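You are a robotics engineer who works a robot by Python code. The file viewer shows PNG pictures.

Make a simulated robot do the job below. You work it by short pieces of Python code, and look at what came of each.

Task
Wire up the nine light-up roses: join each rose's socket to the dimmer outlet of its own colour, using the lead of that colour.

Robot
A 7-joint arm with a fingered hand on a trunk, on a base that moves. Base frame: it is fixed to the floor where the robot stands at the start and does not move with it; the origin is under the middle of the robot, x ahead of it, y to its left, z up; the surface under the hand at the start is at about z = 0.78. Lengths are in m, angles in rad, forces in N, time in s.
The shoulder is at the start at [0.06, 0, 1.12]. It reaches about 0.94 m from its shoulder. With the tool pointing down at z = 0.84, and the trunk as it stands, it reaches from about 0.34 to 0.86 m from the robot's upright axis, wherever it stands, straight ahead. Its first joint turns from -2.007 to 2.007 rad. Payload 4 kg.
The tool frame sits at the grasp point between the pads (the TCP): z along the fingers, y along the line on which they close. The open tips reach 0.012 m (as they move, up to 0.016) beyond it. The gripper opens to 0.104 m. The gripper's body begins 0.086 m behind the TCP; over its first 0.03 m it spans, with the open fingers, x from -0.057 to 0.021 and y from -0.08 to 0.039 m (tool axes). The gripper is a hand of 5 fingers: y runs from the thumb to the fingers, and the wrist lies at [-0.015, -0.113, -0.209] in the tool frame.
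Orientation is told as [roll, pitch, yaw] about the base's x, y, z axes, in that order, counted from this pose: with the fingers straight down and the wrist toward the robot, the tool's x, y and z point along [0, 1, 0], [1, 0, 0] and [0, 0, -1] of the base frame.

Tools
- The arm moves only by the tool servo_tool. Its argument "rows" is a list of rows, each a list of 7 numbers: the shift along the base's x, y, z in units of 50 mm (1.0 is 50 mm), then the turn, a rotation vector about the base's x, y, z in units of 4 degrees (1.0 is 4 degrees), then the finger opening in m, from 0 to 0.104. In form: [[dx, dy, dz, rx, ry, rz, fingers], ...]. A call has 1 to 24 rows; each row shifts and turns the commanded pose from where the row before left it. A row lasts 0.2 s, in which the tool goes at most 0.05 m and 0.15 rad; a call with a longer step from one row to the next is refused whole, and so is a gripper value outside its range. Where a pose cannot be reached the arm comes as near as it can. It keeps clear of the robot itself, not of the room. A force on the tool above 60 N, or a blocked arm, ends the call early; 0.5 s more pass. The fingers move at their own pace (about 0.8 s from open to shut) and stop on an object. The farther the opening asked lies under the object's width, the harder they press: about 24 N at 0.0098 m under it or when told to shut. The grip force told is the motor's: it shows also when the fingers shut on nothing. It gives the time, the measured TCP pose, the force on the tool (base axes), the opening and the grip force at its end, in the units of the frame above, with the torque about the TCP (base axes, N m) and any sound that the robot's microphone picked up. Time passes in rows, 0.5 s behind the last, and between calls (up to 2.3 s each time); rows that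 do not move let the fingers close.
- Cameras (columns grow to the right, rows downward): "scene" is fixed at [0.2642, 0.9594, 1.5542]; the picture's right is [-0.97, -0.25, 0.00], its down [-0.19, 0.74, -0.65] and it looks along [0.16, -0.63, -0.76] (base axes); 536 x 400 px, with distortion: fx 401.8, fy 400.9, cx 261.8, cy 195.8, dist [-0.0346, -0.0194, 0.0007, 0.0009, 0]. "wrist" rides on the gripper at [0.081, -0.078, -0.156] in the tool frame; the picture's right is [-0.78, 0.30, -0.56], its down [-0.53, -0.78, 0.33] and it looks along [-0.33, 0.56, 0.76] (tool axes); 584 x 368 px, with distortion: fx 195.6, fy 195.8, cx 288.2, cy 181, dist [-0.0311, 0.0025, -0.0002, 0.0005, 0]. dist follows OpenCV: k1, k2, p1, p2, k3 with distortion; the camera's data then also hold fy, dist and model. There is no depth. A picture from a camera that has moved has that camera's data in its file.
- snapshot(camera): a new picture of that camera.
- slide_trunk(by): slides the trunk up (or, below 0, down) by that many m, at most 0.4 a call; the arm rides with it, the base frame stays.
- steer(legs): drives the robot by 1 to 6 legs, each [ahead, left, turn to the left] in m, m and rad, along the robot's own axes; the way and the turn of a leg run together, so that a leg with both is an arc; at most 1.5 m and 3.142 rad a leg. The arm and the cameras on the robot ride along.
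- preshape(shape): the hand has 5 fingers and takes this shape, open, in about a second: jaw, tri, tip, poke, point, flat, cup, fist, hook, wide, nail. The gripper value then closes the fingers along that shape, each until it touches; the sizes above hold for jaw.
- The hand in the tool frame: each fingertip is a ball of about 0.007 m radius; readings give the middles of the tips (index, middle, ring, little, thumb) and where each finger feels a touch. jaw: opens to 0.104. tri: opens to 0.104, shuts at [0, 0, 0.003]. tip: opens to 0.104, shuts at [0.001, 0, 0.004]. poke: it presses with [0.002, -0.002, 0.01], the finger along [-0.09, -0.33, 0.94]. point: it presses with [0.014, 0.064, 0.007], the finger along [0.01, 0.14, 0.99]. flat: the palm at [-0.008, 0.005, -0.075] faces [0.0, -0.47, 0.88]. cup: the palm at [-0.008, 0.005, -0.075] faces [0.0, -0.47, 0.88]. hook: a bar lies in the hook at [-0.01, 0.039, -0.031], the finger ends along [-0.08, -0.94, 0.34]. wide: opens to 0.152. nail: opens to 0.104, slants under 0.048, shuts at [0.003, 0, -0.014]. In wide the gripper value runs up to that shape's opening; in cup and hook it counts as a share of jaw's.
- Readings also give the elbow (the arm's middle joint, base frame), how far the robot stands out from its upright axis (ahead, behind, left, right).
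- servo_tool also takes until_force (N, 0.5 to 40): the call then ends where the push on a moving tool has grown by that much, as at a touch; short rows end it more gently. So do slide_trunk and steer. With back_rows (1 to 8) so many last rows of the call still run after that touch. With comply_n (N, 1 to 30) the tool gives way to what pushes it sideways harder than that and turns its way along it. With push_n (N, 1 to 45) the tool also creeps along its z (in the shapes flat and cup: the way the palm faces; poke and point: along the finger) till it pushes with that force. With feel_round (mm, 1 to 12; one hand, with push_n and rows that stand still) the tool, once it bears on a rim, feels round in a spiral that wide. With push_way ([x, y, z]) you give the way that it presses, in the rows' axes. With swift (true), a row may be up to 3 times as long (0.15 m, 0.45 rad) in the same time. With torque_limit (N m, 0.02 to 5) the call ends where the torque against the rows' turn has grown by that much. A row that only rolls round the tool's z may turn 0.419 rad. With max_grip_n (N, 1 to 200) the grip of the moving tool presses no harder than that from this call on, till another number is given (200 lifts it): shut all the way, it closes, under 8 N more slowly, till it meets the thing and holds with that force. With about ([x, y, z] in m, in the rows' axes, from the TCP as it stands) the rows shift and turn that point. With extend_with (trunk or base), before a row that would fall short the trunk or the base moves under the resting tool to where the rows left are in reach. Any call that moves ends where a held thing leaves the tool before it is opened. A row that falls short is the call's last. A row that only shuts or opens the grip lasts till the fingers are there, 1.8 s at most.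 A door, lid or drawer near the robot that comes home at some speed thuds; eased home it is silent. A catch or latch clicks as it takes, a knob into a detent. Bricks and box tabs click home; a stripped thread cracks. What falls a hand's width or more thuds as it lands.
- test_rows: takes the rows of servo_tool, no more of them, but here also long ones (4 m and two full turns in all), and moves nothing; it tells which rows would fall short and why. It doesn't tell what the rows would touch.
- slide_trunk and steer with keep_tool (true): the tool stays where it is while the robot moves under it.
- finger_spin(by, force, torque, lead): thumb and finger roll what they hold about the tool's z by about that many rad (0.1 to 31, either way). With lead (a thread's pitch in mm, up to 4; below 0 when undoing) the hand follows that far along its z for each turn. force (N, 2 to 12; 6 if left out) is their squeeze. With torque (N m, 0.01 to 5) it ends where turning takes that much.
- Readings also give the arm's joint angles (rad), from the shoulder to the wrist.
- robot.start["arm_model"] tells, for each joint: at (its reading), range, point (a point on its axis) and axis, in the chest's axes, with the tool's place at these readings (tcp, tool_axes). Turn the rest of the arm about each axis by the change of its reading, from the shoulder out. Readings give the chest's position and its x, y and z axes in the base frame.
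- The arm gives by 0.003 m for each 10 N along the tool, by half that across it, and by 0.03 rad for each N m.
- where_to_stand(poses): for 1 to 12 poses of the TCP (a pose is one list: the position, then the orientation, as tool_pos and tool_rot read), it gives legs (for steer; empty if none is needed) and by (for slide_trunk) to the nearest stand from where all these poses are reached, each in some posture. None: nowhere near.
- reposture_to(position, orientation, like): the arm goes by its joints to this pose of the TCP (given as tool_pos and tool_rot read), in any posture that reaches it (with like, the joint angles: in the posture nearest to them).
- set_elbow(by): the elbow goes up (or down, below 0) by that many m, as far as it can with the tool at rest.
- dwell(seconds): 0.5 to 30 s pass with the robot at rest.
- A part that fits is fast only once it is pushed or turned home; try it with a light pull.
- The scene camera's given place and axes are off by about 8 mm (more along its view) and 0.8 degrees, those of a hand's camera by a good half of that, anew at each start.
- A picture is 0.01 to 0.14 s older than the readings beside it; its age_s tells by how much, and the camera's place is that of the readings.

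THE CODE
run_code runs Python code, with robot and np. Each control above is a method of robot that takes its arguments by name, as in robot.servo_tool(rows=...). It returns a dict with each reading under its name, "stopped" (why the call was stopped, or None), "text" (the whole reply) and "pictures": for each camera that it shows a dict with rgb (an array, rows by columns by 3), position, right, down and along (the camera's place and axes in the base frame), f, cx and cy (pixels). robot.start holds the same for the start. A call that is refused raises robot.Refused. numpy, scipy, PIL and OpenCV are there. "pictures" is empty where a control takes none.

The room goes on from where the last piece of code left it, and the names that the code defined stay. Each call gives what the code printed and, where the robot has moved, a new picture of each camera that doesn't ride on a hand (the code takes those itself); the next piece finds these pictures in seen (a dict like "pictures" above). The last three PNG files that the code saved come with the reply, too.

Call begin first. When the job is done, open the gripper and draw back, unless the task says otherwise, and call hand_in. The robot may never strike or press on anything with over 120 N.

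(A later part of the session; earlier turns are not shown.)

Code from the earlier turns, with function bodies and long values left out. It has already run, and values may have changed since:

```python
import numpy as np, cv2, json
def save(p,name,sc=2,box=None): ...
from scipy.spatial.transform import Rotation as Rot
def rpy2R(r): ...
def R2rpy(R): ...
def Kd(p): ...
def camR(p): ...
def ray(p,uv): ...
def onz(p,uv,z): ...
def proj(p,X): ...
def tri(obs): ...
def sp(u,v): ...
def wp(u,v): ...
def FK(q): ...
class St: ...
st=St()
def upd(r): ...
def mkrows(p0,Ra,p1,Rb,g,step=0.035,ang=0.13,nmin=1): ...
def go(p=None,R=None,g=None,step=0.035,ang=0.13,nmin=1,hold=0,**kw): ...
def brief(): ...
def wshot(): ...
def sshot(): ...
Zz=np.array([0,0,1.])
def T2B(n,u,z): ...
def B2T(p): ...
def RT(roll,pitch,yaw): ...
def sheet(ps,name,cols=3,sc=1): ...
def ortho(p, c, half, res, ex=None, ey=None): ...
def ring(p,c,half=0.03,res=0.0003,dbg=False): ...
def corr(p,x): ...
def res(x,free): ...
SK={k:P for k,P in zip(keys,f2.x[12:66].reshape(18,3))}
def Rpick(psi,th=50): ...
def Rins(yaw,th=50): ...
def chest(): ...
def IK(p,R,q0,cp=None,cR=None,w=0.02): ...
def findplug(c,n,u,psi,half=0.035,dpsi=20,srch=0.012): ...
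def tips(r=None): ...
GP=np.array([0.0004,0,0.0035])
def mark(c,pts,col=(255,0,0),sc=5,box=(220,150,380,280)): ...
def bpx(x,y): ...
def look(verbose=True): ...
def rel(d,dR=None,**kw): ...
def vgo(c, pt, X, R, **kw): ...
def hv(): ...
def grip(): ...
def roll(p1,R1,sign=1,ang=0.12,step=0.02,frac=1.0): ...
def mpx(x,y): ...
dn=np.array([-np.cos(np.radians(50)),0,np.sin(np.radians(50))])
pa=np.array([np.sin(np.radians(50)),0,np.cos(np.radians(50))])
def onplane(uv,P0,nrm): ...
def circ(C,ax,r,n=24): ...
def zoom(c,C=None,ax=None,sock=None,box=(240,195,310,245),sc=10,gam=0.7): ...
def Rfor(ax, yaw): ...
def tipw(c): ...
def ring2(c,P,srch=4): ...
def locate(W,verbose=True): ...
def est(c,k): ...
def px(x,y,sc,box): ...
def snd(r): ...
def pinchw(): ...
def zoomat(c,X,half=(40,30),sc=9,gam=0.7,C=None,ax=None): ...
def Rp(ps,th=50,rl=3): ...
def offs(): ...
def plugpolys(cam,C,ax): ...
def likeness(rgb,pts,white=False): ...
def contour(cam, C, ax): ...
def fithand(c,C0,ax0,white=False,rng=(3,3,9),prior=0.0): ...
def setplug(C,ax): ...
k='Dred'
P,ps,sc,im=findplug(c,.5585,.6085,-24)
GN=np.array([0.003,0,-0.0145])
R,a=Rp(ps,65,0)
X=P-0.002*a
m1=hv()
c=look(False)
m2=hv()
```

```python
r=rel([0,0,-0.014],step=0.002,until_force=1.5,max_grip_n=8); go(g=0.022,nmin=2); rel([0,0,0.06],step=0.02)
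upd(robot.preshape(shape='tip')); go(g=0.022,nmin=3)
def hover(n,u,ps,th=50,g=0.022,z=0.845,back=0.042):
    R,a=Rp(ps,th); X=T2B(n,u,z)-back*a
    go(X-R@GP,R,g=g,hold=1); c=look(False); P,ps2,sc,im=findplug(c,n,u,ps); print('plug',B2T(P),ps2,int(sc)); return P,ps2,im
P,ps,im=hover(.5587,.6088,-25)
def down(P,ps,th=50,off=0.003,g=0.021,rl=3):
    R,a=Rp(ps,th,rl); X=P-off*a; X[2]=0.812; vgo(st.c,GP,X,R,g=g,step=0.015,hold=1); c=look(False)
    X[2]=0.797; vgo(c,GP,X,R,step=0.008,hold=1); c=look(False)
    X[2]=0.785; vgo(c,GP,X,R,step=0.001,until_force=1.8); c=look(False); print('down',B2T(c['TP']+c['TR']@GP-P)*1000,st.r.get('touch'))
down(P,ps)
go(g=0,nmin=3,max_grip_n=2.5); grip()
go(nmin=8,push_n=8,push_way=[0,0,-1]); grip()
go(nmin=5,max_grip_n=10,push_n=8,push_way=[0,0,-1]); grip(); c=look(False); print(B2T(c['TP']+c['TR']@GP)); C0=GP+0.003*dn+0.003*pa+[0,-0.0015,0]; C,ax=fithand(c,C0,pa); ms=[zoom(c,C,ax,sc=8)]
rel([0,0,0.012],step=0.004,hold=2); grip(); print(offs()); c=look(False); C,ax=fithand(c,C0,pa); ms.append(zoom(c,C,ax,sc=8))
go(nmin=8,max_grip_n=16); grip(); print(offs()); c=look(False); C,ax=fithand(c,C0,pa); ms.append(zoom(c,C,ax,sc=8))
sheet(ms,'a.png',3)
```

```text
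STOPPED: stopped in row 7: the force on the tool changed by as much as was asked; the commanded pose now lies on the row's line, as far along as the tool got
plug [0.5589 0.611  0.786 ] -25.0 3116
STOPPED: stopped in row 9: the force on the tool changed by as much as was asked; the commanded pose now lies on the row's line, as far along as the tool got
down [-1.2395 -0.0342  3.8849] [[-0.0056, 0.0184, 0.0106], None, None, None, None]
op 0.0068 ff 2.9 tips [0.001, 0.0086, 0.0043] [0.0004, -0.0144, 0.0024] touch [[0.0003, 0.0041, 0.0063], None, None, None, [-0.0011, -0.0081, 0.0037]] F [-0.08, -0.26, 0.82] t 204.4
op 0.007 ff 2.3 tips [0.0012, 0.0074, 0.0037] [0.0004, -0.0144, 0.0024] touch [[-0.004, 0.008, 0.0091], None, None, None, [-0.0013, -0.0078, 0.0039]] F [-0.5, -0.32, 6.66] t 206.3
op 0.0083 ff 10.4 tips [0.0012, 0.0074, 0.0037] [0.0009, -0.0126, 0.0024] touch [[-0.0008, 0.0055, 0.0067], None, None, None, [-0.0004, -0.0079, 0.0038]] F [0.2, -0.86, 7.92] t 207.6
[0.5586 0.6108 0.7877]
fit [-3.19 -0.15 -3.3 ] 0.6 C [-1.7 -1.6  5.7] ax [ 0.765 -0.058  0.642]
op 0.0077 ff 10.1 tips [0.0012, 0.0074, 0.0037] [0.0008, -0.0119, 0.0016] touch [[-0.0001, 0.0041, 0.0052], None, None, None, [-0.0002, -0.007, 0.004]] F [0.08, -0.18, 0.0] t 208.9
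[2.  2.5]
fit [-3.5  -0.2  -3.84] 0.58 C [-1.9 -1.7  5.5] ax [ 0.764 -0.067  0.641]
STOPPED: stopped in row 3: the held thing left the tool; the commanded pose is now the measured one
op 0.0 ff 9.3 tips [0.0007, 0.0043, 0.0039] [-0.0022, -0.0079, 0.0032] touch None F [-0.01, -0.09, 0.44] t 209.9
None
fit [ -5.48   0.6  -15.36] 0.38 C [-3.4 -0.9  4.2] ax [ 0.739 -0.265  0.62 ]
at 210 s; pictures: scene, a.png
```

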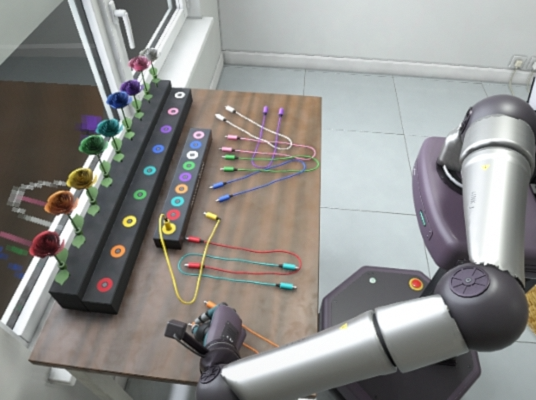

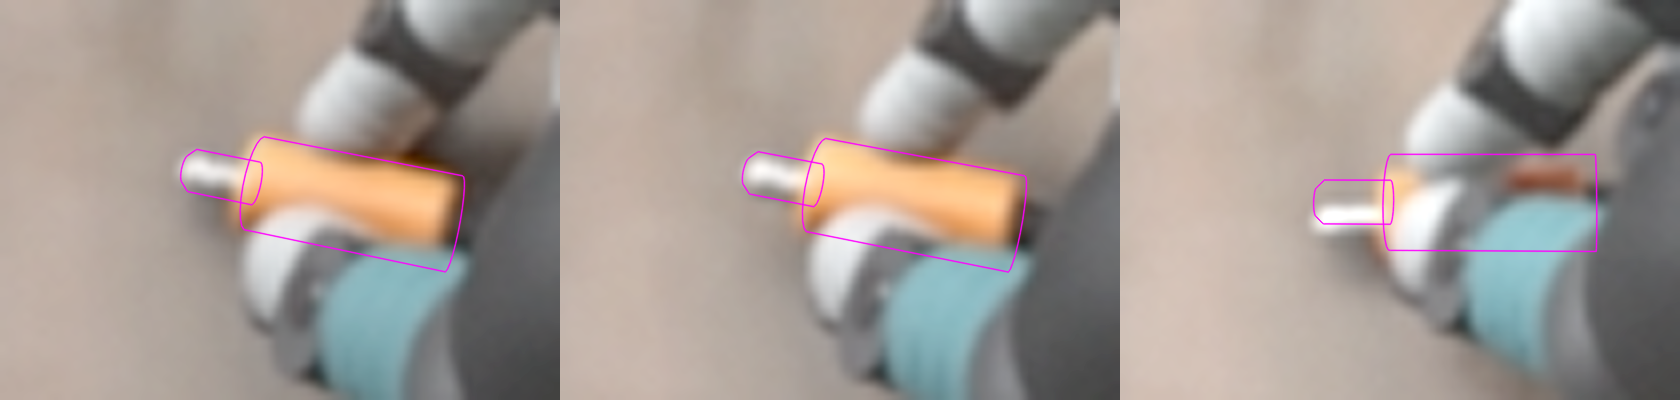

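```python
go(g=0.022,nmin=2); rel([0,0,0.03])
P,ps,im=hover(.5587,.6108,-25)
down(P,ps,rl=1,off=0.005)
go(g=0,nmin=3,max_grip_n=2.5); grip()
go(nmin=10,push_n=13,push_way=[0,0,-1]); grip()
go(nmin=5,max_grip_n=7,push_n=13,push_way=[0,0,-1]); grip(); c=look(False); print(B2T(c['TP']+c['TR']@GP)); C0=GP+0.002*dn+0.003*pa+[0,-0.0015,0]; C,ax=fithand(c,C0,pa); ms=[zoom(c,C,ax,sc=8)]
rel([0,0,0.012],step=0.004,hold=2); grip(); print(offs()); c=look(False); print(B2T(c['TP']+c['TR']@GP)); C,ax=fithand(c,C0,pa); ms.append(zoom(c,C,ax,sc=8))
# twist test: tip the nose onto the table
X=c['TP']+c['TR']@GP; X[2]=0.7905
vgo(c,GP,X,Rp(ps,70,1)[0],step=0.002,ang=0.04,hold=1); grip(); print(offs()); c=look(False); print(B2T(c['TP']+c['TR']@GP)); ms.append(zoom(c,C,ax,sc=8))
sheet(ms,'a.png',3)
```

```text
plug [0.5584 0.6101 0.786 ] -7.0 3054
STOPPED: stopped in row 10: the force on the tool changed by as much as was asked; the commanded pose now lies on the row's line, as far along as the tool got
down [-5.0275  0.5346  3.3129] [[-0.0056, 0.0178, 0.0112], None, None, None, None]
op 0.0039 ff 2.5 tips [0.0009, 0.0086, 0.0049] [0.0, -0.013, 0.0028] touch [[-0.001, 0.0038, 0.0057], None, None, None, [-0.0003, -0.007, 0.0055]] F [-0.2, -0.04, 0.42] t 219.2
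op 0.0049 ff 2.5 tips [0.002, 0.0095, 0.0053] [0.0009, -0.0126, 0.003] touch [[-0.0016, 0.0083, 0.0094], None, None, None, [-0.0009, -0.0086, 0.0059]] F [-1.13, -0.93, 10.93] t 221.7
op 0.0044 ff 6.8 tips [0.0022, 0.0081, 0.0039] [0.0017, -0.0115, 0.0022] touch [[0.0003, 0.0054, 0.0055], None, None, None, [-0.0009, -0.0098, 0.0066]] F [-1.18, -0.74, 12.28] t 222.9
[0.5532 0.6111 0.7878]
fit [ 1.32 -0.11 -1.01] 0.54 C [ 2.4 -1.6  7.8] ax [ 0.766 -0.018  0.643]
op 0.0039 ff 7.0 tips [0.0022, 0.0081, 0.0039] [-0.0016, -0.0123, 0.0023] touch [[-0.0001, 0.0041, 0.0062], None, None, None, [-0.0005, -0.0068, 0.005]] F [-0.18, -0.06, 0.24] t 224.2
[3.2 1.4]
[0.5547 0.6101 0.7921]
fit [ 0.26 -1.02 -6.16] 0.53 C [ 1.6 -2.5  7.1] ax [ 0.762 -0.107  0.639]
op 0.004 ff 7.3 tips [0.0005, 0.0082, 0.0038] [0.0011, -0.0114, 0.0029] touch [[-0.0002, 0.0036, 0.0044], None, None, None, [0.0001, -0.007, 0.0047]] F [0.8, 0.1, 0.3] t 226.6
[0.9 2. ]
[0.5543 0.6115 0.794 ]
at 227 s; pictures: scene, a.png
```

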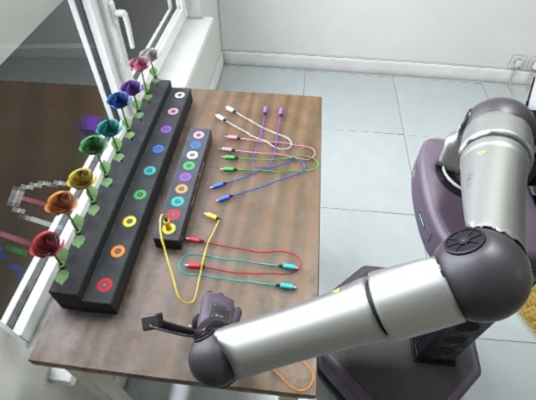

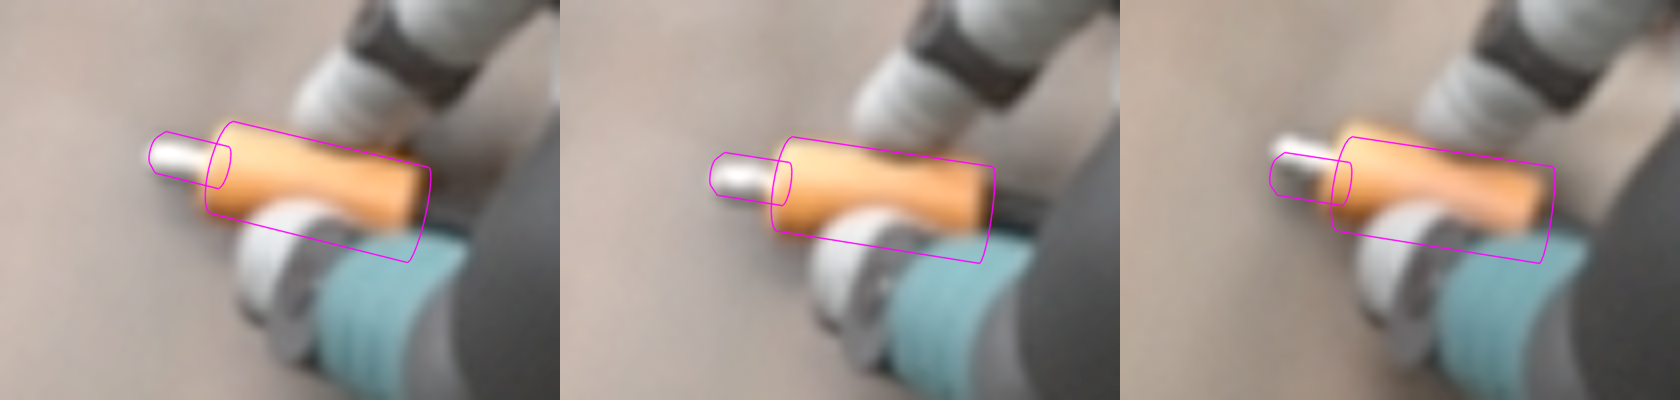

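```python
X=c['TP']+c['TR']@GP; X[2]=0.792
vgo(c,GP,X,Rp(ps,54,1)[0],step=0.002,ang=0.06); go(g=0.022,nmin=2); rel([0,0,0.07],step=0.02)
go(T2B(.55,.45,.88),Rpick(-10))
P,ps,im=hover(.617,.405,-5,back=0.05); c=st.c
save(im,'b.png',1.5); save(c,'w.png',1.5)
```

```text
plug [0.6122 0.4088 0.786 ] -7.0 2876
at 234 s; pictures: scene, b.png, w.png
```

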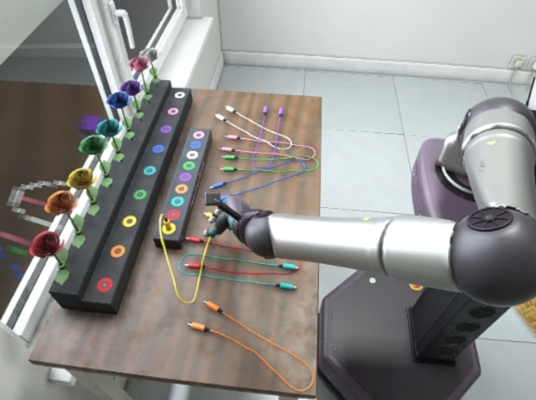

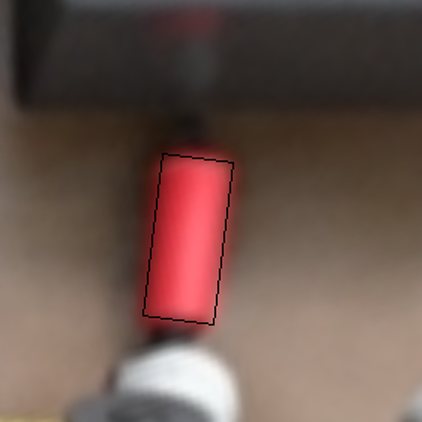

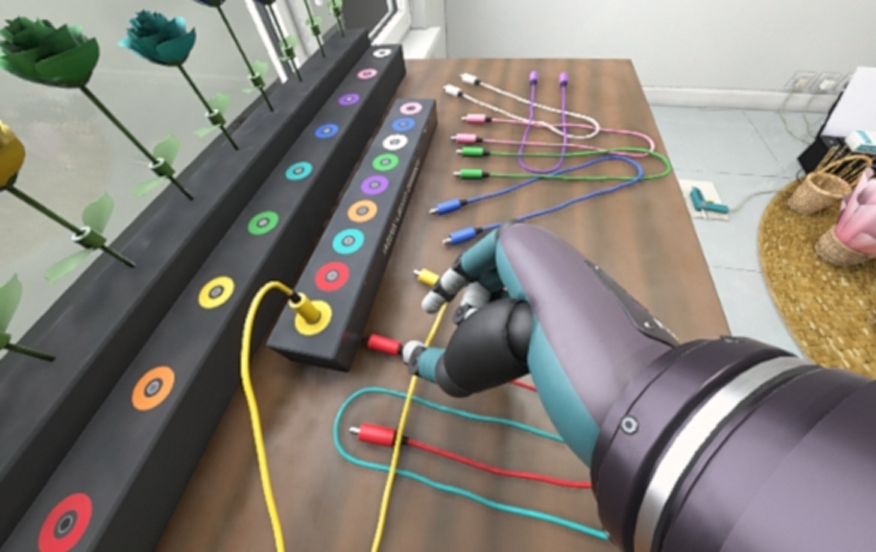

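```python
def held():
    t=st.r.get('touch'); return bool(t and t[0] and t[4] and st.r['opening']>0.0015 and st.r['fingertips'][0][1]-st.r['fingertips'][4][1]>0.0165)
def pinch(off=0.004,white=False,gn=7):
    go(g=0,nmin=3,max_grip_n=2.5)
    go(nmin=8,push_n=8,push_way=[0,0,-1])
    go(nmin=5,max_grip_n=gn,push_n=8,push_way=[0,0,-1]); grip(); c=look(False); z=(c['TP']+c['TR']@GP)[2]
    C0=GP+(z-0.786+0.0003)*dn+off*pa+[0,-0.0015,0]; print('z',round(z,4)); C,ax=fithand(c,C0,pa,white); ms=[zoom(c,C,ax,sc=8)]
    rel([0,0,0.016],step=0.004,hold=1); grip(); c=look(False); C,ax=fithand(c,C,ax,white,rng=(2,2,6)); ms.append(zoom(c,C,ax,sc=8)); setplug(C,ax); return ms
down(P,ps,off=0.004); ms=pinch()
if held():
    go(T2B(.585,.385,.825),step=0.008); R=Rfor(st.ax,130)
    roll(T2B(.585,.37,.845),R,frac=0.5,ang=0.1); s1=sshot(); grip()
if held():
    roll(T2B(.595,.367,.865),R,ang=0.1); grip(); s2=sshot(); brief()
if held():
    go(SK[k]+[0,0,0.025]-R@st.tip,R,step=0.01,hold=1); c=look(); grip(); brief(); s3=sshot()
    C,ax=fithand(c,st.C,st.ax); ms.append(zoom(c,C,ax,sc=8))
    sheet([s['rgb'][140:320,130:340] for s in (s1,s2,s3)],'b.png',3,2.7)
sheet(ms,'a.png',3); save(c,'w.png',1.5)
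```

```text
STOPPED: stopped in row 11: the force on the tool changed by as much as was asked; the commanded pose now lies on the row's line, as far along as the tool got
down [-4.8042 -0.4679  3.773 ] None
op 0.0058 ff 7.2 tips [0.0016, 0.0093, 0.0039] [0.0017, -0.0124, 0.0033] touch [[-0.0016, 0.0073, 0.0081], None, None, None, [-0.0009, -0.0062, 0.0038]] F [-0.39, -0.71, 8.47] t 243.3
z 0.7883
fit [-0.68  0.64 -2.8 ] 0.64 C [ 1.2 -0.9  7.7] ax [ 0.765 -0.049  0.642]
op 0.0057 ff 7.0 tips [0.0008, 0.0099, 0.0041] [0.0014, -0.0108, 0.0028] touch [[-0.0003, 0.0047, 0.0064], None, None, None, [-0.0012, -0.0057, 0.0054]] F [0.2, -0.1, -0.5] t 244.8
fit [-0.49 -0.34  1.14] 0.65 C [ 0.9 -1.2  7.3] ax [ 0.766 -0.029  0.643]
STOPPED: stopped in row 8: the held thing left the tool; the commanded pose is now the measured one
op 0.0 ff 4.2 tips [0.0007, 0.0048, 0.0044] [-0.0007, -0.0072, 0.003] touch None F [-0.7, -0.9, -0.2] t 248.2
at 248 s; pictures: scene, a.png, w.png
```

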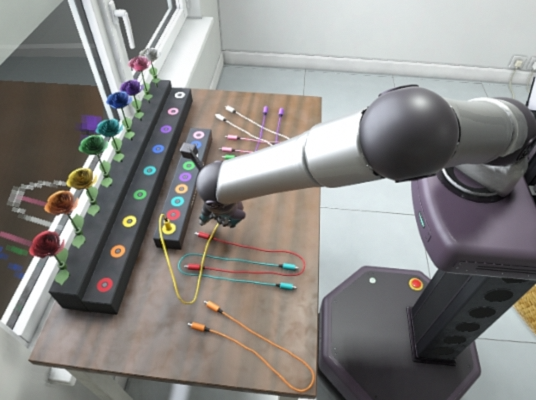

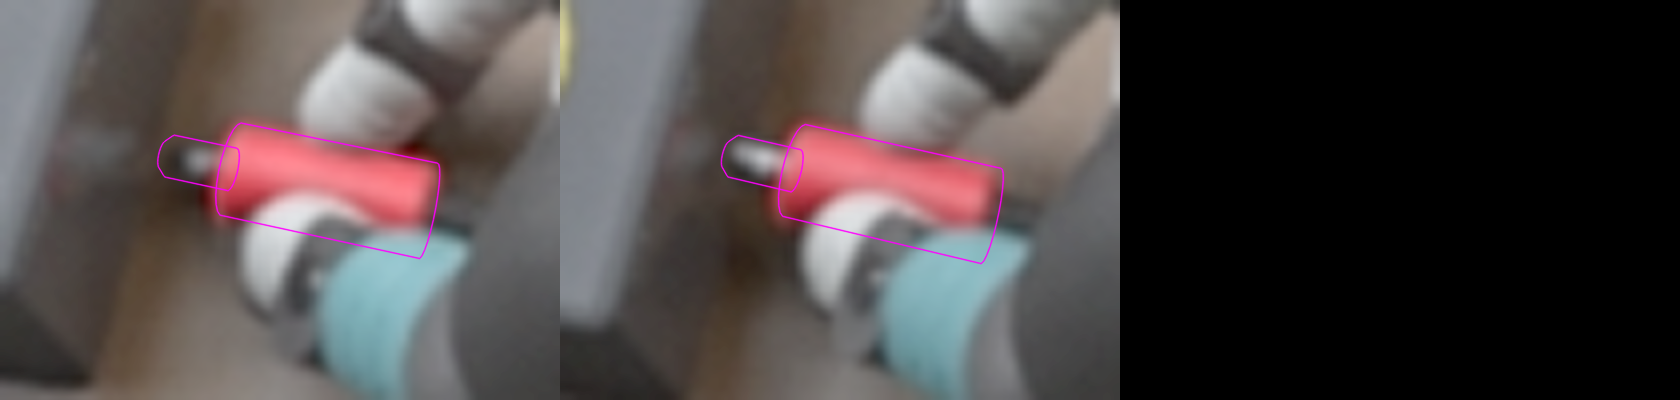

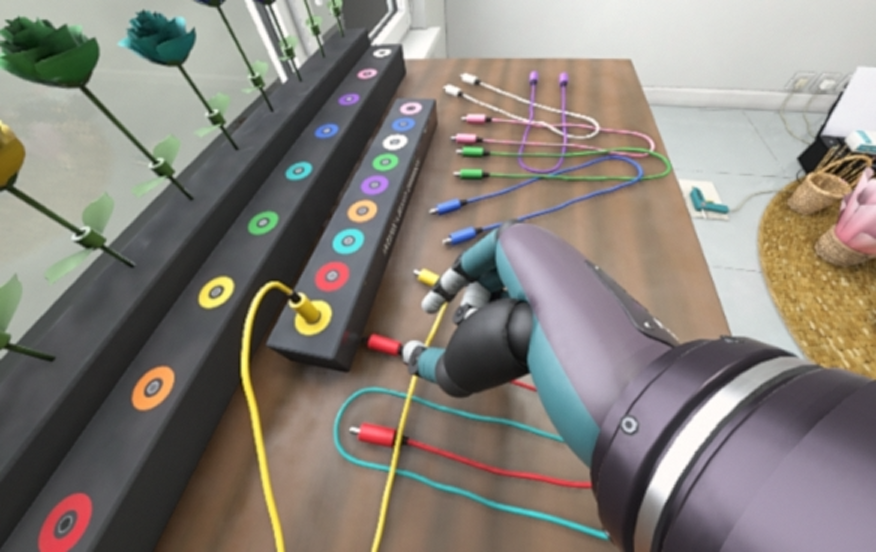

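```python
brief()
go(T2B(.56,.37,.89),g=0.022,step=0.015)
go(T2B(.54,.345,.86)-Rpick(-20)@GP,Rpick(-20),hold=1); c=look()
def top(c,n,u,hn=0.12,hu=0.15,res=0.0004,z=0.786,grid=0.05):
    im,X=ortho(c,T2B(n,u,z),(hu,hn),res); im=im.copy()
    for a in np.arange(np.ceil((n-hn)/grid)*grid,n+hn,grid):
        y=int(round((n+hn-a)/res)); cv2.line(im,(0,y),(8,y),(255,255,255),1); cv2.putText(im,'%.2f'%a,(10,y+4),0,0.4,(255,255,255),1)
        for b in np.arange(np.ceil((u-hu)/grid)*grid,u+hu,grid): cv2.drawMarker(im,(int(round((u+hu-b)/res)),y),(255,255,255),cv2.MARKER_CROSS,5,1)
    for b in np.arange(np.ceil((u-hu)/grid)*grid,u+hu,grid): cv2.putText(im,'%.2f'%b,(int(round((u+hu-b)/res))-14,im.shape[0]-4),0,0.4,(255,255,255),1)
    return im
save(top(c,.58,.38),'b.png',1); save(c,'w.png',1.5)
```

```text
p [0.5228 0.4621 0.8307] rpy [  23.3   23.  -116.4] F [-0.7, -0.9, -0.2] op 0.0 4.2 q [-0.782, 1.098, -0.787, 1.635, 0.44, 0.646, 2.358] base [-0.0499, 0.3494, 0.146] chz 1.1169
loc 8 [ 0.3 -0.3  1.3  3.4 -0.1 -0.4] rms 0.04
at 251 s; pictures: scene, b.png, w.png
```

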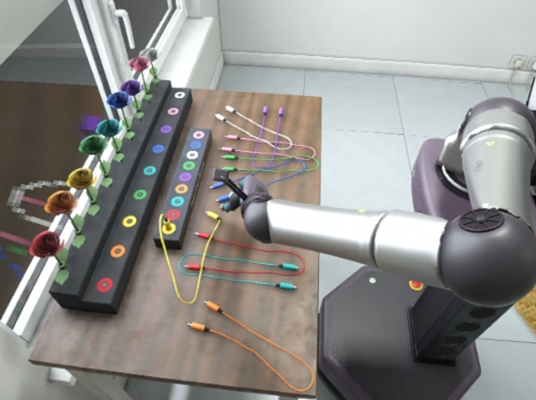

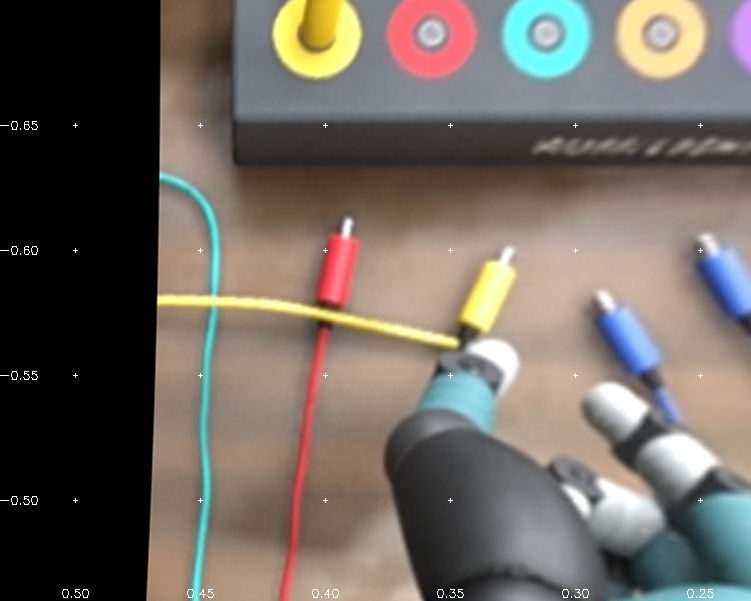

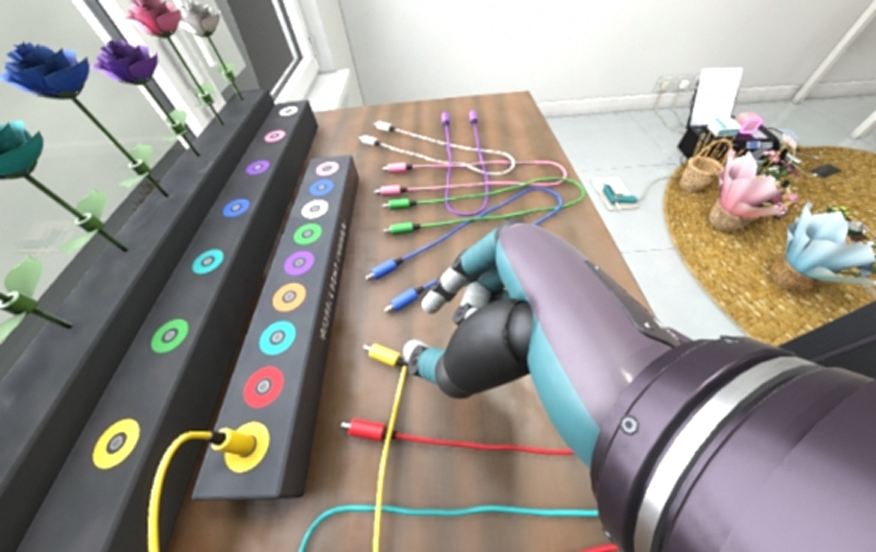

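```python
P,ps,sc,im=findplug(c,.582,.335,-28); print(B2T(P),ps,sc)
down(P,ps,off=0.003); ms=pinch(0.003)
def staged(p1,R1,n=4,sign=1,ang=0.1,ms=None):
    for i in range(n):
        if not held(): print('LOST at stage',i); return False
        roll(p1,R1,frac=1/(n-i),ang=ang,sign=sign); print(st.r['opening'],st.r['finger_force'],offs(),end=' | ')
        if ms is not None: ms.append(zoom(wshot(),st.C,st.ax,sc=8))
    print(); return held()
k='Ryellow'
go(T2B(.585,.345,.83),step=0.008); grip()
R=Rfor(st.ax,115)
ok=staged(T2B(.60,.37,.89),R,ms=ms)
sheet(ms,'a.png',3); brief()
```

```text
[0.582  0.3352 0.786 ] -26.0 2991.9768
STOPPED: stopped in row 12: the force on the tool changed by as much as was asked; the commanded pose now lies on the row's line, as far along as the tool got
down [-2.4794  1.4738  3.5066] [[-0.0055, 0.0191, 0.0114], None, None, None, None]
op 0.0063 ff 7.1 tips [0.0025, 0.0091, 0.004] [0.0002, -0.0118, 0.0033] touch [[0.0009, 0.0036, 0.0049], None, None, None, [-0.0001, -0.0072, 0.0034]] F [-0.85, 0.85, 7.57] t 261.2
z 0.788
fit [-1.45 -0.15 -4.41] 0.62 C [ 0.1 -1.6  6.3] ax [ 0.764 -0.077  0.641]
op 0.0057 ff 7.1 tips [0.0025, 0.0091, 0.004] [-0.0011, -0.0107, 0.0035] touch [[0.0001, 0.0041, 0.0048], None, None, None, [-0.0016, -0.006, 0.0051]] F [-0.6, 0.1, 0.6] t 262.7
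fit [-0.75 -0.26 -5.48] 0.6 C [-0.5 -1.8  5.8] ax [ 0.755 -0.172  0.633]
op 0.0057 ff 7.2 tips [0.0025, 0.0091, 0.004] [-0.0008, -0.0115, 0.0035] touch [[0.0001, 0.004, 0.0058], None, None, None, [-0.0007, -0.0059, 0.0048]] F [-0.4, 0.7, -0.1] t 264.0
0.0057 7.0 [2.7 1.5] | STOPPED: stopped in row 7: the held thing left the tool; the commanded pose is now the measured one
0.0002 2.8 None | LOST at stage 2
p [0.5357 0.438  0.8582] rpy [  -8.3   26.2 -174.4] F [-1.0, -0.5, -0.1] op 0.0002 2.8 q [-0.415, 1.059, -0.726, 1.381, 0.792, 1.213, 2.62] base [-0.0499, 0.3494, 0.146] chz 1.1173
at 268 s; pictures: scene, a.png
```

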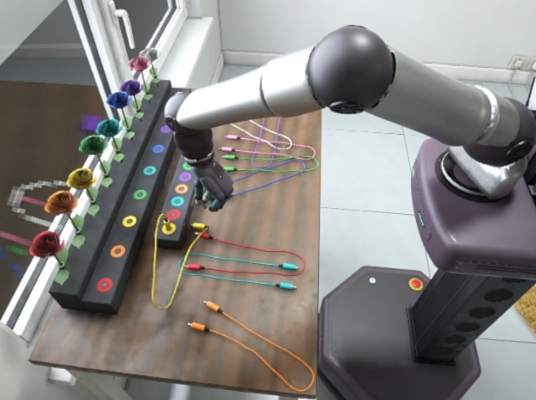

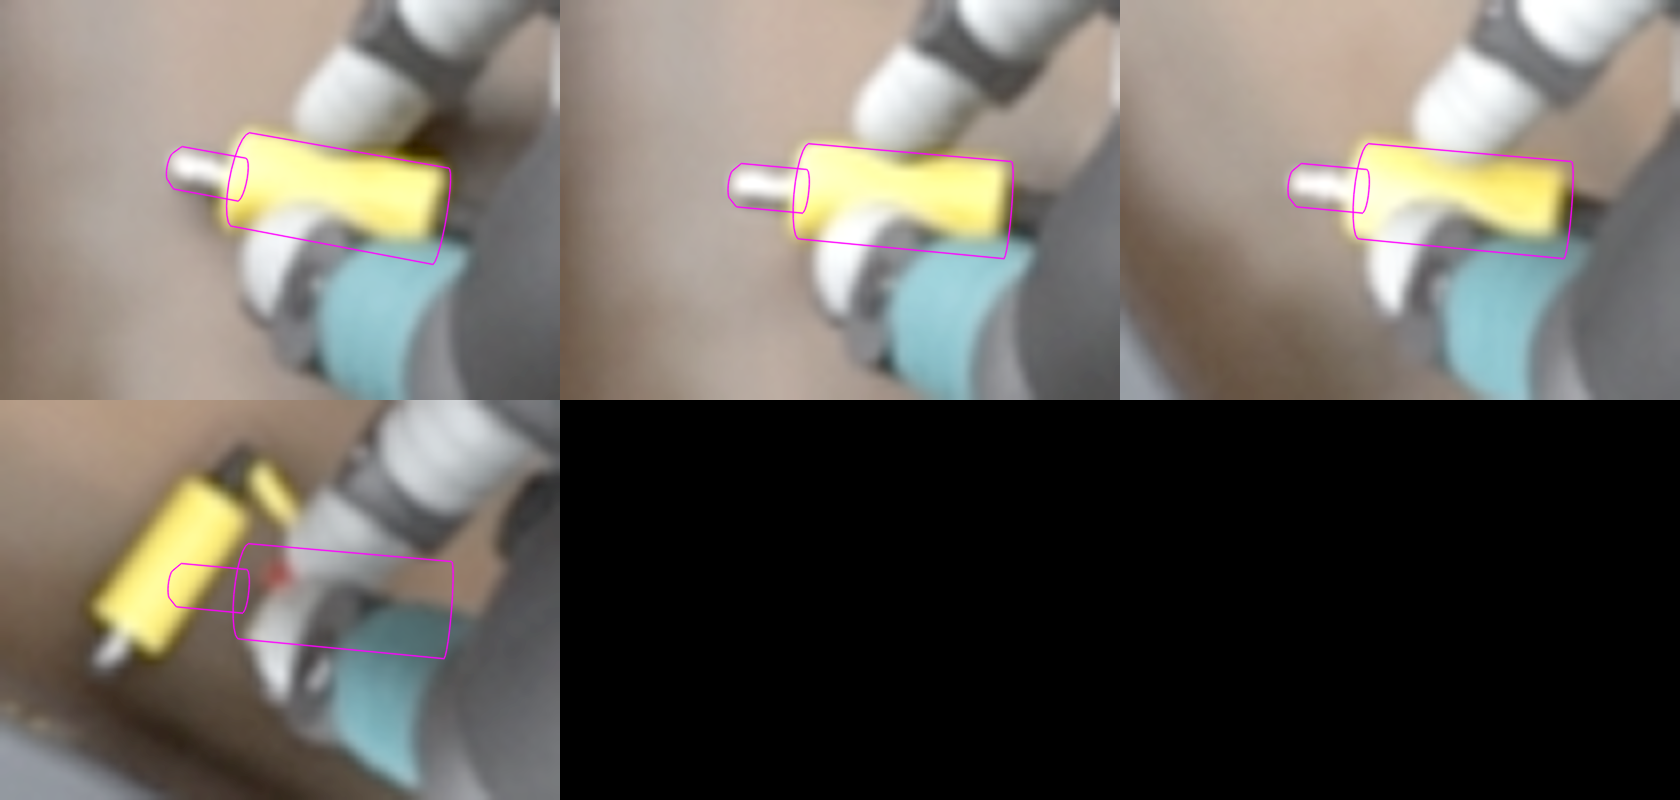

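```python
go(T2B(.56,.42,.91),g=0.022,step=0.02); go(T2B(.52,.58,.89),Rpick(-10,62))
upd(robot.preshape(shape='nail')); go(g=0.022,nmin=3)
st.G=GN.copy()
def setth(th):
    global pa,dn
    st.th=th; t=np.radians(th); pa=np.array([np.sin(t),0,np.cos(t)]); dn=np.array([-np.cos(t),0,np.sin(t)])
setth(62)
def hover(n,u,ps,g=0.022,z=0.845,back=0.045,**kw):
    R,a=Rp(ps,st.th,0); X=T2B(n,u,z)-back*a
    go(X-R@st.G,R,g=g,hold=1); c=look(False); P,ps2,sc,im=findplug(c,n,u,ps,**kw); print('plug',B2T(P),ps2,int(sc)); return P,ps2,im
def down(P,ps,off=0.003,g=0.021,rl=0):
    G=st.G; R,a=Rp(ps,st.th,rl); X=P-off*a; X[2]=0.812; vgo(st.c,G,X,R,g=g,step=0.015,hold=1); c=look(False)
    X[2]=0.796; vgo(c,G,X,R,step=0.008,hold=1); c=look(False)
    X[2]=0.784; vgo(c,G,X,R,step=0.001,until_force=2); c=look(False); print('down',B2T(c['TP']+c['TR']@G-P)*1000,st.r.get('touch'))
ZB=(245,190,320,243)
def zh(c,C=None,ax=None,sock=None,sc=7.5): return zoom(c,C,ax,sock,box=ZB,sc=sc)
def pinch(off=0.003,white=False,gn=12,pn=7):
    go(nmin=5,push_n=3,push_way=[0,0,-1])
    go(g=0,nmin=4,max_grip_n=5,push_n=3,push_way=[0,0,-1])
    go(nmin=7,max_grip_n=gn,push_n=pn,push_way=[0,0,-1]); grip(); c=look(False); z=(c['TP']+c['TR']@st.G)[2]
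    C0=st.G+(z-0.786)*dn+off*pa+[0,-0.001,0]; print('z',round(z,4)); C,ax=fithand(c,C0,pa,white); ms=[zh(c,C,ax)]
    rel([0,0,0.016],step=0.004,hold=1); grip(); print(offs()); c=look(False); C,ax=fithand(c,C,ax,white,rng=(2,2,6)); ms.append(zh(c,C,ax)); setplug(C,ax); return ms
P,ps,im=hover(.558,.61,-7)
down(P,ps); ms=pinch(); sheet(ms,'a.png',2)
for nm,q,x in [('thumb IP',(1095-800,470),0.013),('idx DIP',(1180-800,192),0.010),('idx PIP',(1243-800,97),0.011),('mid DIP',(1233-800,305),-0.002)]: print(nm,onplane(mpx(*q),np.array([x,0,0]),np.array([1.,0,0])))
```

```text
plug [0.559  0.6118 0.786 ] -9.0 3150
STOPPED: stopped in row 13: the force on the tool changed by as much as was asked; the commanded pose now lies on the row's line, as far along as the tool got
down [-3.501   0.0766  1.9053] [None, None, None, None, [-0.0021, -0.0209, -0.0064]]
op 0.0075 ff 11.6 tips [0.0041, 0.0091, -0.0141] [0.0034, -0.0119, -0.0159] touch [[0.0027, 0.0075, -0.0125], None, None, None, [0.0017, -0.0084, -0.0136]] F [0.23, -0.59, 5.83] t 287.3
z 0.787
fit [-0.24 -0.51 -1.78] 0.58 C [  5.   -1.5 -12.4] ax [ 0.883 -0.031  0.469]
op 0.007 ff 5.7 tips [0.0031, 0.0098, -0.0146] [0.0038, -0.0133, -0.0162] touch [[0.0021, 0.0053, -0.0135], None, None, None, [0.0025, -0.0074, -0.0137]] F [-0.3, 0.3, -0.8] t 288.9
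[1.4 2.8]
fit [ 0.45 -0.23  1.  ] 0.53 C [  5.4  -1.7 -12.2] ax [ 0.883 -0.014  0.469]
thumb IP [ 0.013  -0.0362 -0.0282]
idx DIP [ 0.01    0.0219 -0.0188]
idx PIP [ 0.011   0.0387 -0.0326]
mid DIP [-0.002  0.001 -0.029]
at 289 s; pictures: scene, a.png
```

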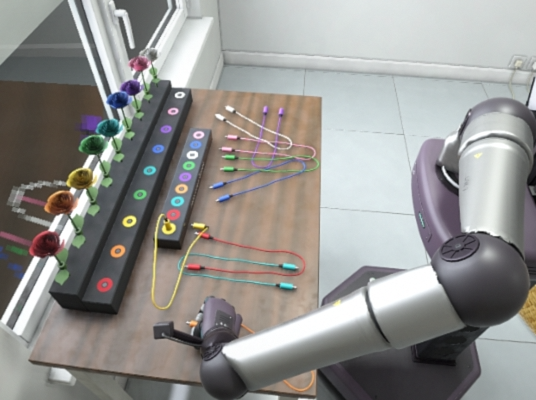

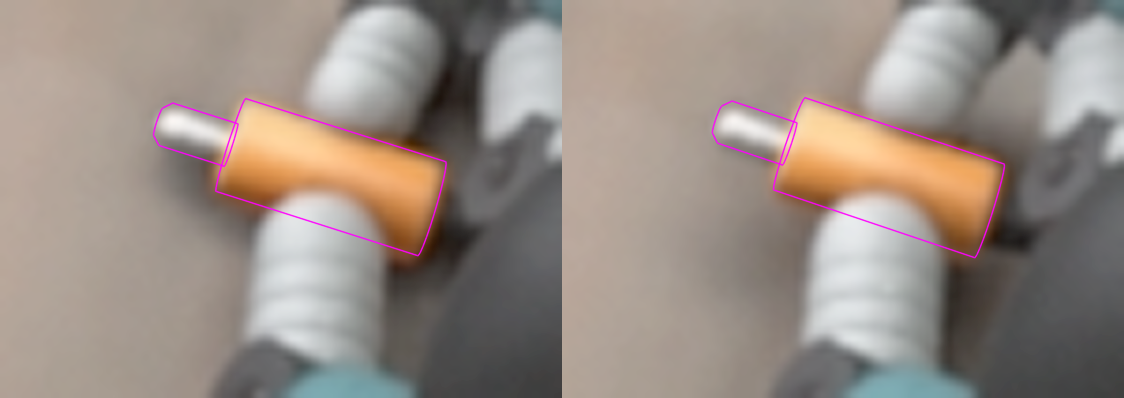

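```python
def Rfor(ax,yaw):
    R=Rins(yaw,st.th); v=R@ax; w=np.cross(v,-Zz); s=np.linalg.norm(w)
    return Rot.from_rotvec(w/max(s,1e-9)*np.arcsin(s)).as_matrix()@R
def staged(p1,R1,n=4,sign=1,ang=0.1,ms=None):
    for i in range(n):
        if not held(): print('LOST at stage',i); return False
        roll(p1,R1,frac=1/(n-i),ang=ang,sign=sign); print(st.r['opening'],st.r['finger_force'],offs(),end=' | ')
        if ms is not None: ms.append(zh(wshot(),st.C,st.ax))
    print(); return held()
k='Rorange'; ms=[]
go(T2B(.555,.61,.825),step=0.008,max_grip_n=15); grip()
R=Rfor(st.ax,85)
ok=staged(T2B(.57,.60,.88),R,n=6,ms=ms)
sheet(ms,'a.png',3); brief()
```

```text
op 0.0055 ff 6.6 tips [0.004, 0.0087, -0.0134] [0.0016, -0.0132, -0.0154] touch [[0.0025, 0.0035, -0.0118], None, None, None, [0.0027, -0.0081, -0.0129]] F [0.1, -0.6, 0.3] t 290.6
0.0055 6.6 [1.8 2. ] | 0.0057 6.8 [1.  2.2] | 0.0057 6.5 [1.3 2. ] | 0.0057 6.9 [0.9 2.6] | 0.0056 6.4 [0.8 2.3] | 0.0053 6.9 [0.9 1.7] | 
p [0.4778 0.6748 0.8785] rpy [-61.8   1.3  95.7] F [-0.5, -0.2, 0.0] op 0.0053 6.9 q [-0.588, 0.916, -0.194, 2.005, 2.861, 0.983, 2.094] base [-0.0499, 0.3494, 0.146] chz 1.1181
at 301 s; pictures: scene, a.png
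```

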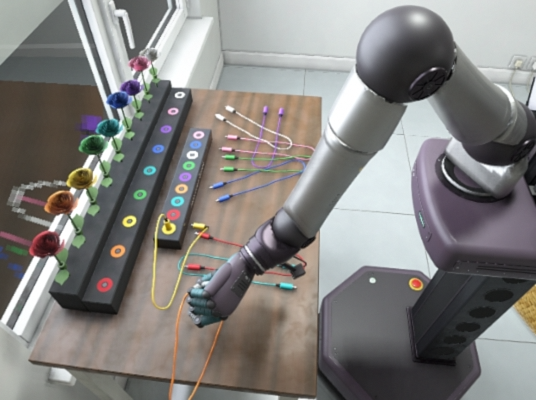

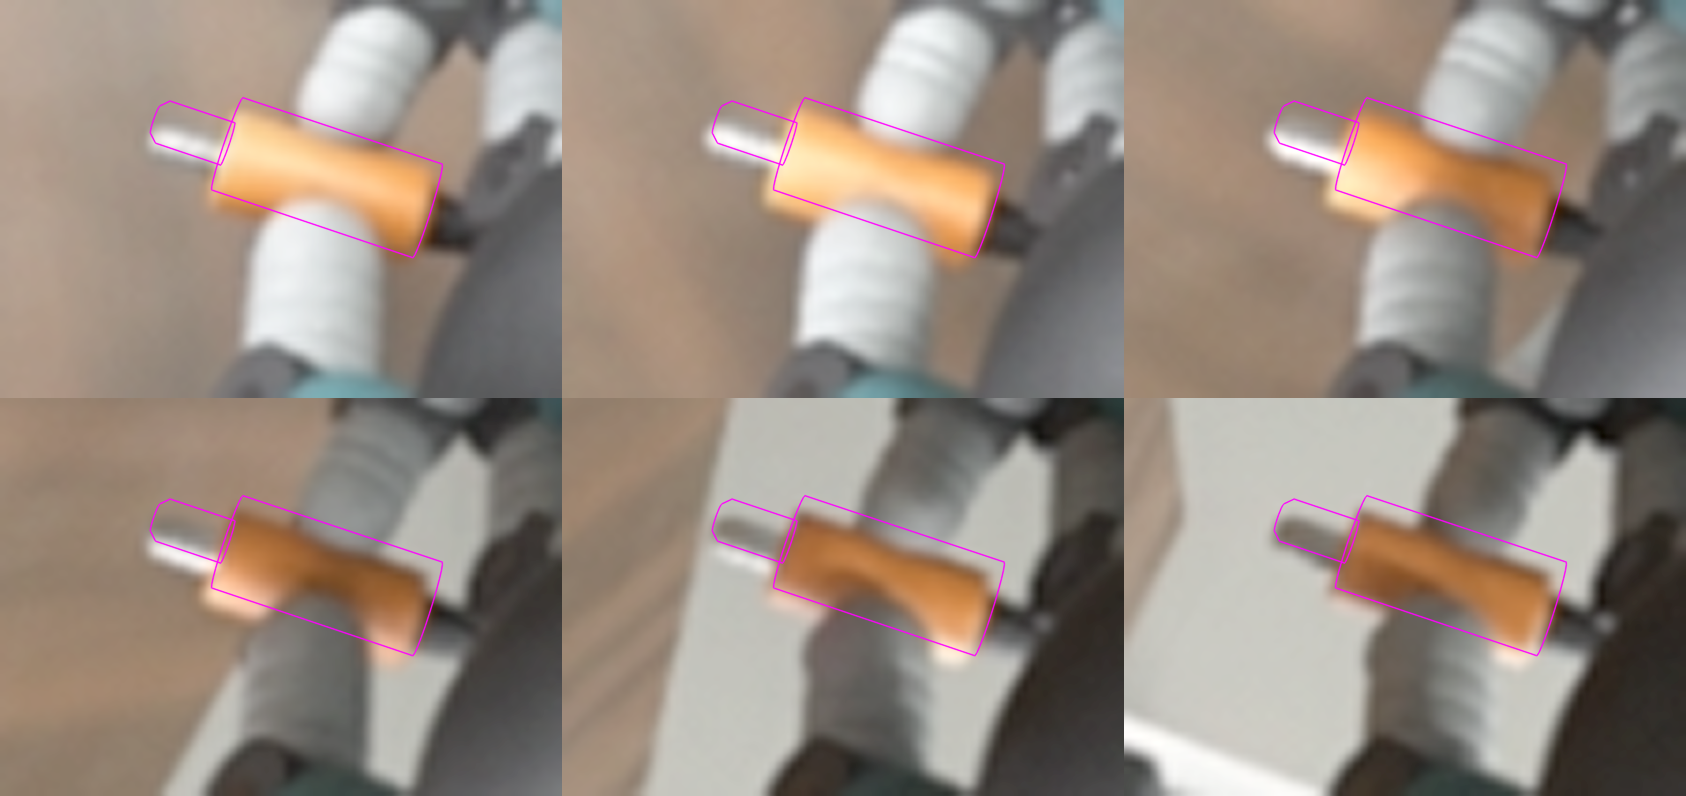

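```python
def tmean(n=4):
    T=[]
    for i in range(n):
        r=go(); t=r.get('touch')
        if t and t[0] and t[4]: T.append([t[0],t[4]])
    return np.mean(T,0)
go(T2B(.68,.52,.91),R,step=0.015); 
go(SK[k]+[0,0,0.035]-R@st.tip,R,step=0.012,hold=1); brief(); grip()
T=tmean(); print(T,(T.mean(0)-st.G)@dn)
c=look(); C,ax=fithand(c,st.C+0.0015*dn,st.ax); setplug(C,ax); print(est(c,k),B2T(c['TR']@ax))
save(zh(c,C,ax,k,sc=10),'a.png',1); save(c,'w.png',1.5); save(sshot(),'b.png',6,(70,190,200,330))
```

```text
p [0.6911 0.5886 0.8856] rpy [-61.9  -1.   93.2] F [-0.8, 0.3, -0.6] op 0.0062 6.8 q [-0.216, 1.112, -0.232, 1.408, 2.339, 0.808, 2.538] base [-0.0499, 0.3494, 0.146] chz 1.1167
op 0.0062 ff 6.8 tips [0.0043, 0.0082, -0.0138] [0.003, -0.0126, -0.0145] touch [[0.0043, 0.0044, -0.0128], None, None, None, [0.0027, -0.0084, -0.0122]] F [-0.8, 0.3, -0.6] t 305.7
[[ 0.0042  0.0044 -0.0117]
 [ 0.003  -0.0081 -0.0131]] 0.0015790753460259471
loc 1 [-1.9 -0.7 -0.3  0.3 -0.6  0.1] rms 0.01
fit [ 0.02 -2.16  2.35] 0.61 C [  4.7  -3.9 -10.8] ax [0.883 0.027 0.469]
[ 1.1401 -1.1212 35.0145] [ 0.0024  0.0457 -0.999 ]
at 307 s; pictures: scene, a.png, w.png, b.png
```

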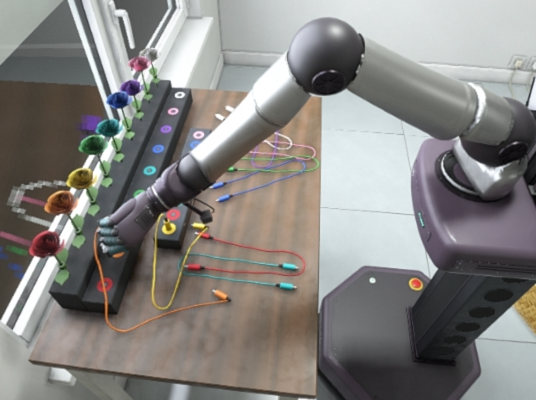

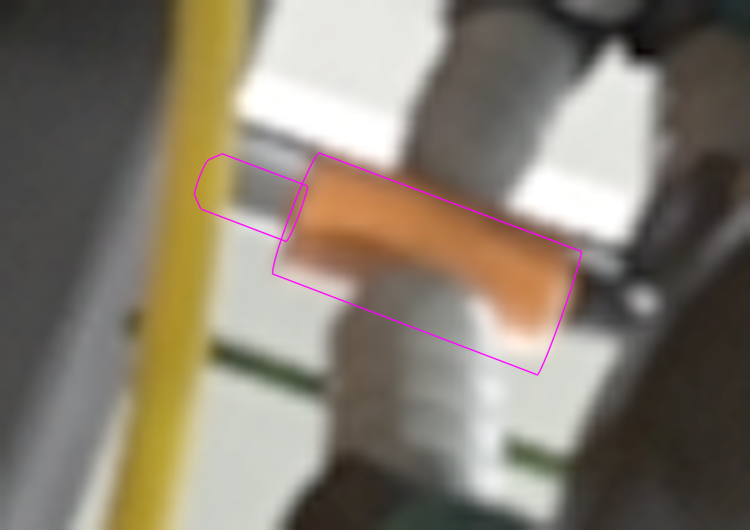

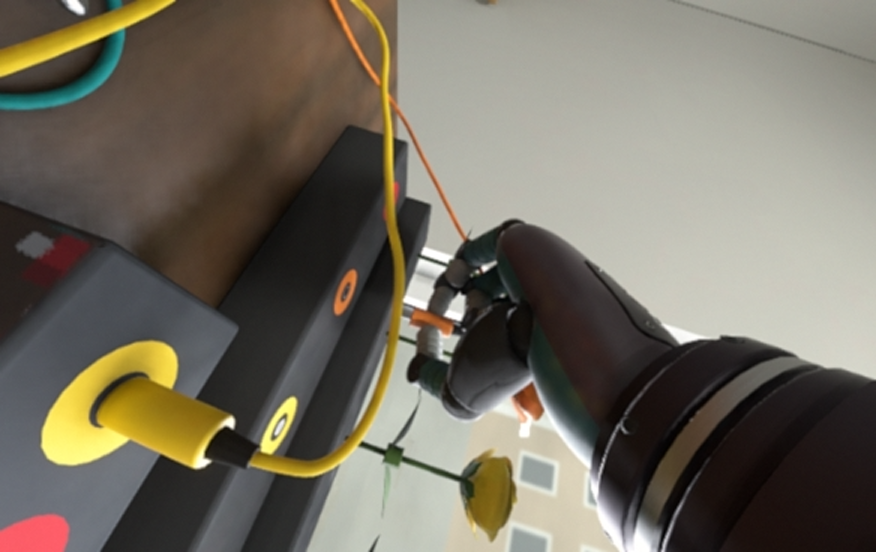

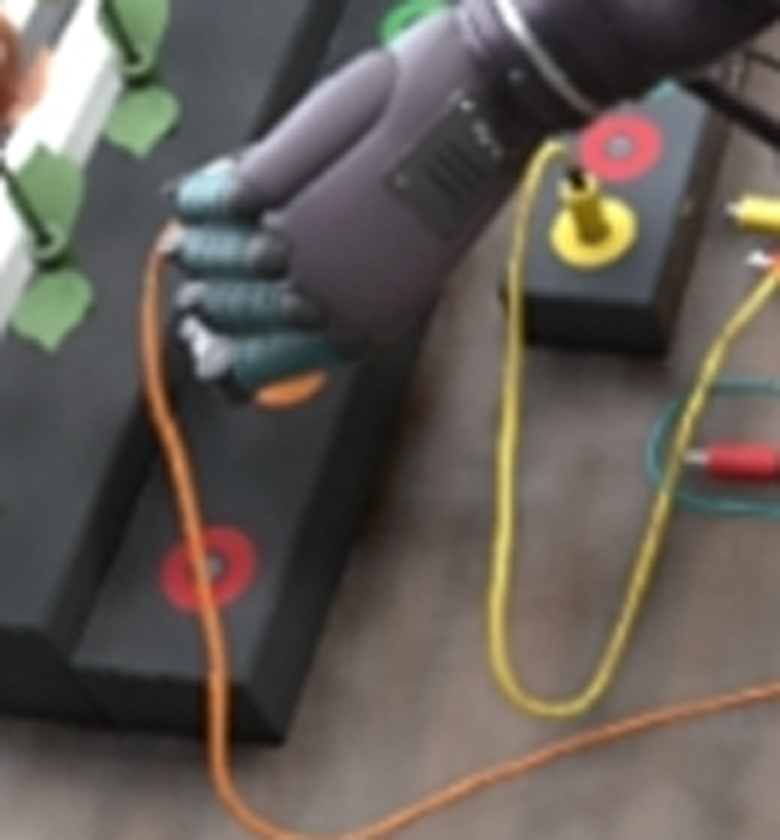

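```python
C=st.C-0.001*dn; C[1]=-0.0023; a_=st.ax.copy(); a_[1]=0.01; setplug(C,a_/np.linalg.norm(a_)); R=Rfor(st.ax,85)
def aim(h,R=None,tol=0.0007,it=3):
    for i in range(it):
        c=st.c; d=SK[k]+[0,0,h]-tipw(c)
        if i>0 and np.linalg.norm(d[:2])<tol and abs(d[2])<0.0015: break
        if R is not None and i==0: vgo(c,st.tip,SK[k]+[0,0,h],R,step=0.008,hold=1)
        else: rel(d,step=0.006,hold=1)
        c=look(False); print('aim',est(c,k).round(1),'rd',(B2T(st.p+st.R@st.tip-SK[k])*1000).round(1),'rings',c['nring'],'ax',np.degrees(B2T(c['TR']@st.ax))[:2].round(1))
    return c
c=aim(0.018,R); c=aim(0.004); grip()
save(zh(c,st.C,st.ax,k,sc=10),'a.png',1); save(c,'w.png',1.5)
```

```text
aim [ 2.4  1.2 18.2] rd [ 1.9  1.7 19.2] rings 1 ax [ 0.1 -0. ]
aim [-2.9 -0.4 18.2] rd [-2.5 -0.3 18.9] rings 1 ax [ 0.2 -0. ]
aim [-0.1  0.5 17.3] rd [ 0.2  0.5 17.9] rings 2 ax [ 0.2 -0.1]
aim [ 0.6 -1.7  3.7] rd [ 0.7 -2.8  3.9] rings 1 ax [ 0.1 -0. ]
aim [0.7 0.5 3.4] rd [-0.  -0.9  4.4] rings 1 ax [ 0.1 -0.1]
aim [0.  0.  4.5] rd [-0.  -0.2  4.6] rings 1 ax [0.1 0. ]
op 0.0058 ff 7.0 tips [0.0043, 0.0082, -0.0138] [0.003, -0.0126, -0.0145] touch [[0.0035, 0.0043, -0.0114], None, None, None, [0.0019, -0.0092, -0.0131]] F [0.2, 0.3, 0.2] t 312.3
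at 312 s; pictures: scene, a.png, w.png
```

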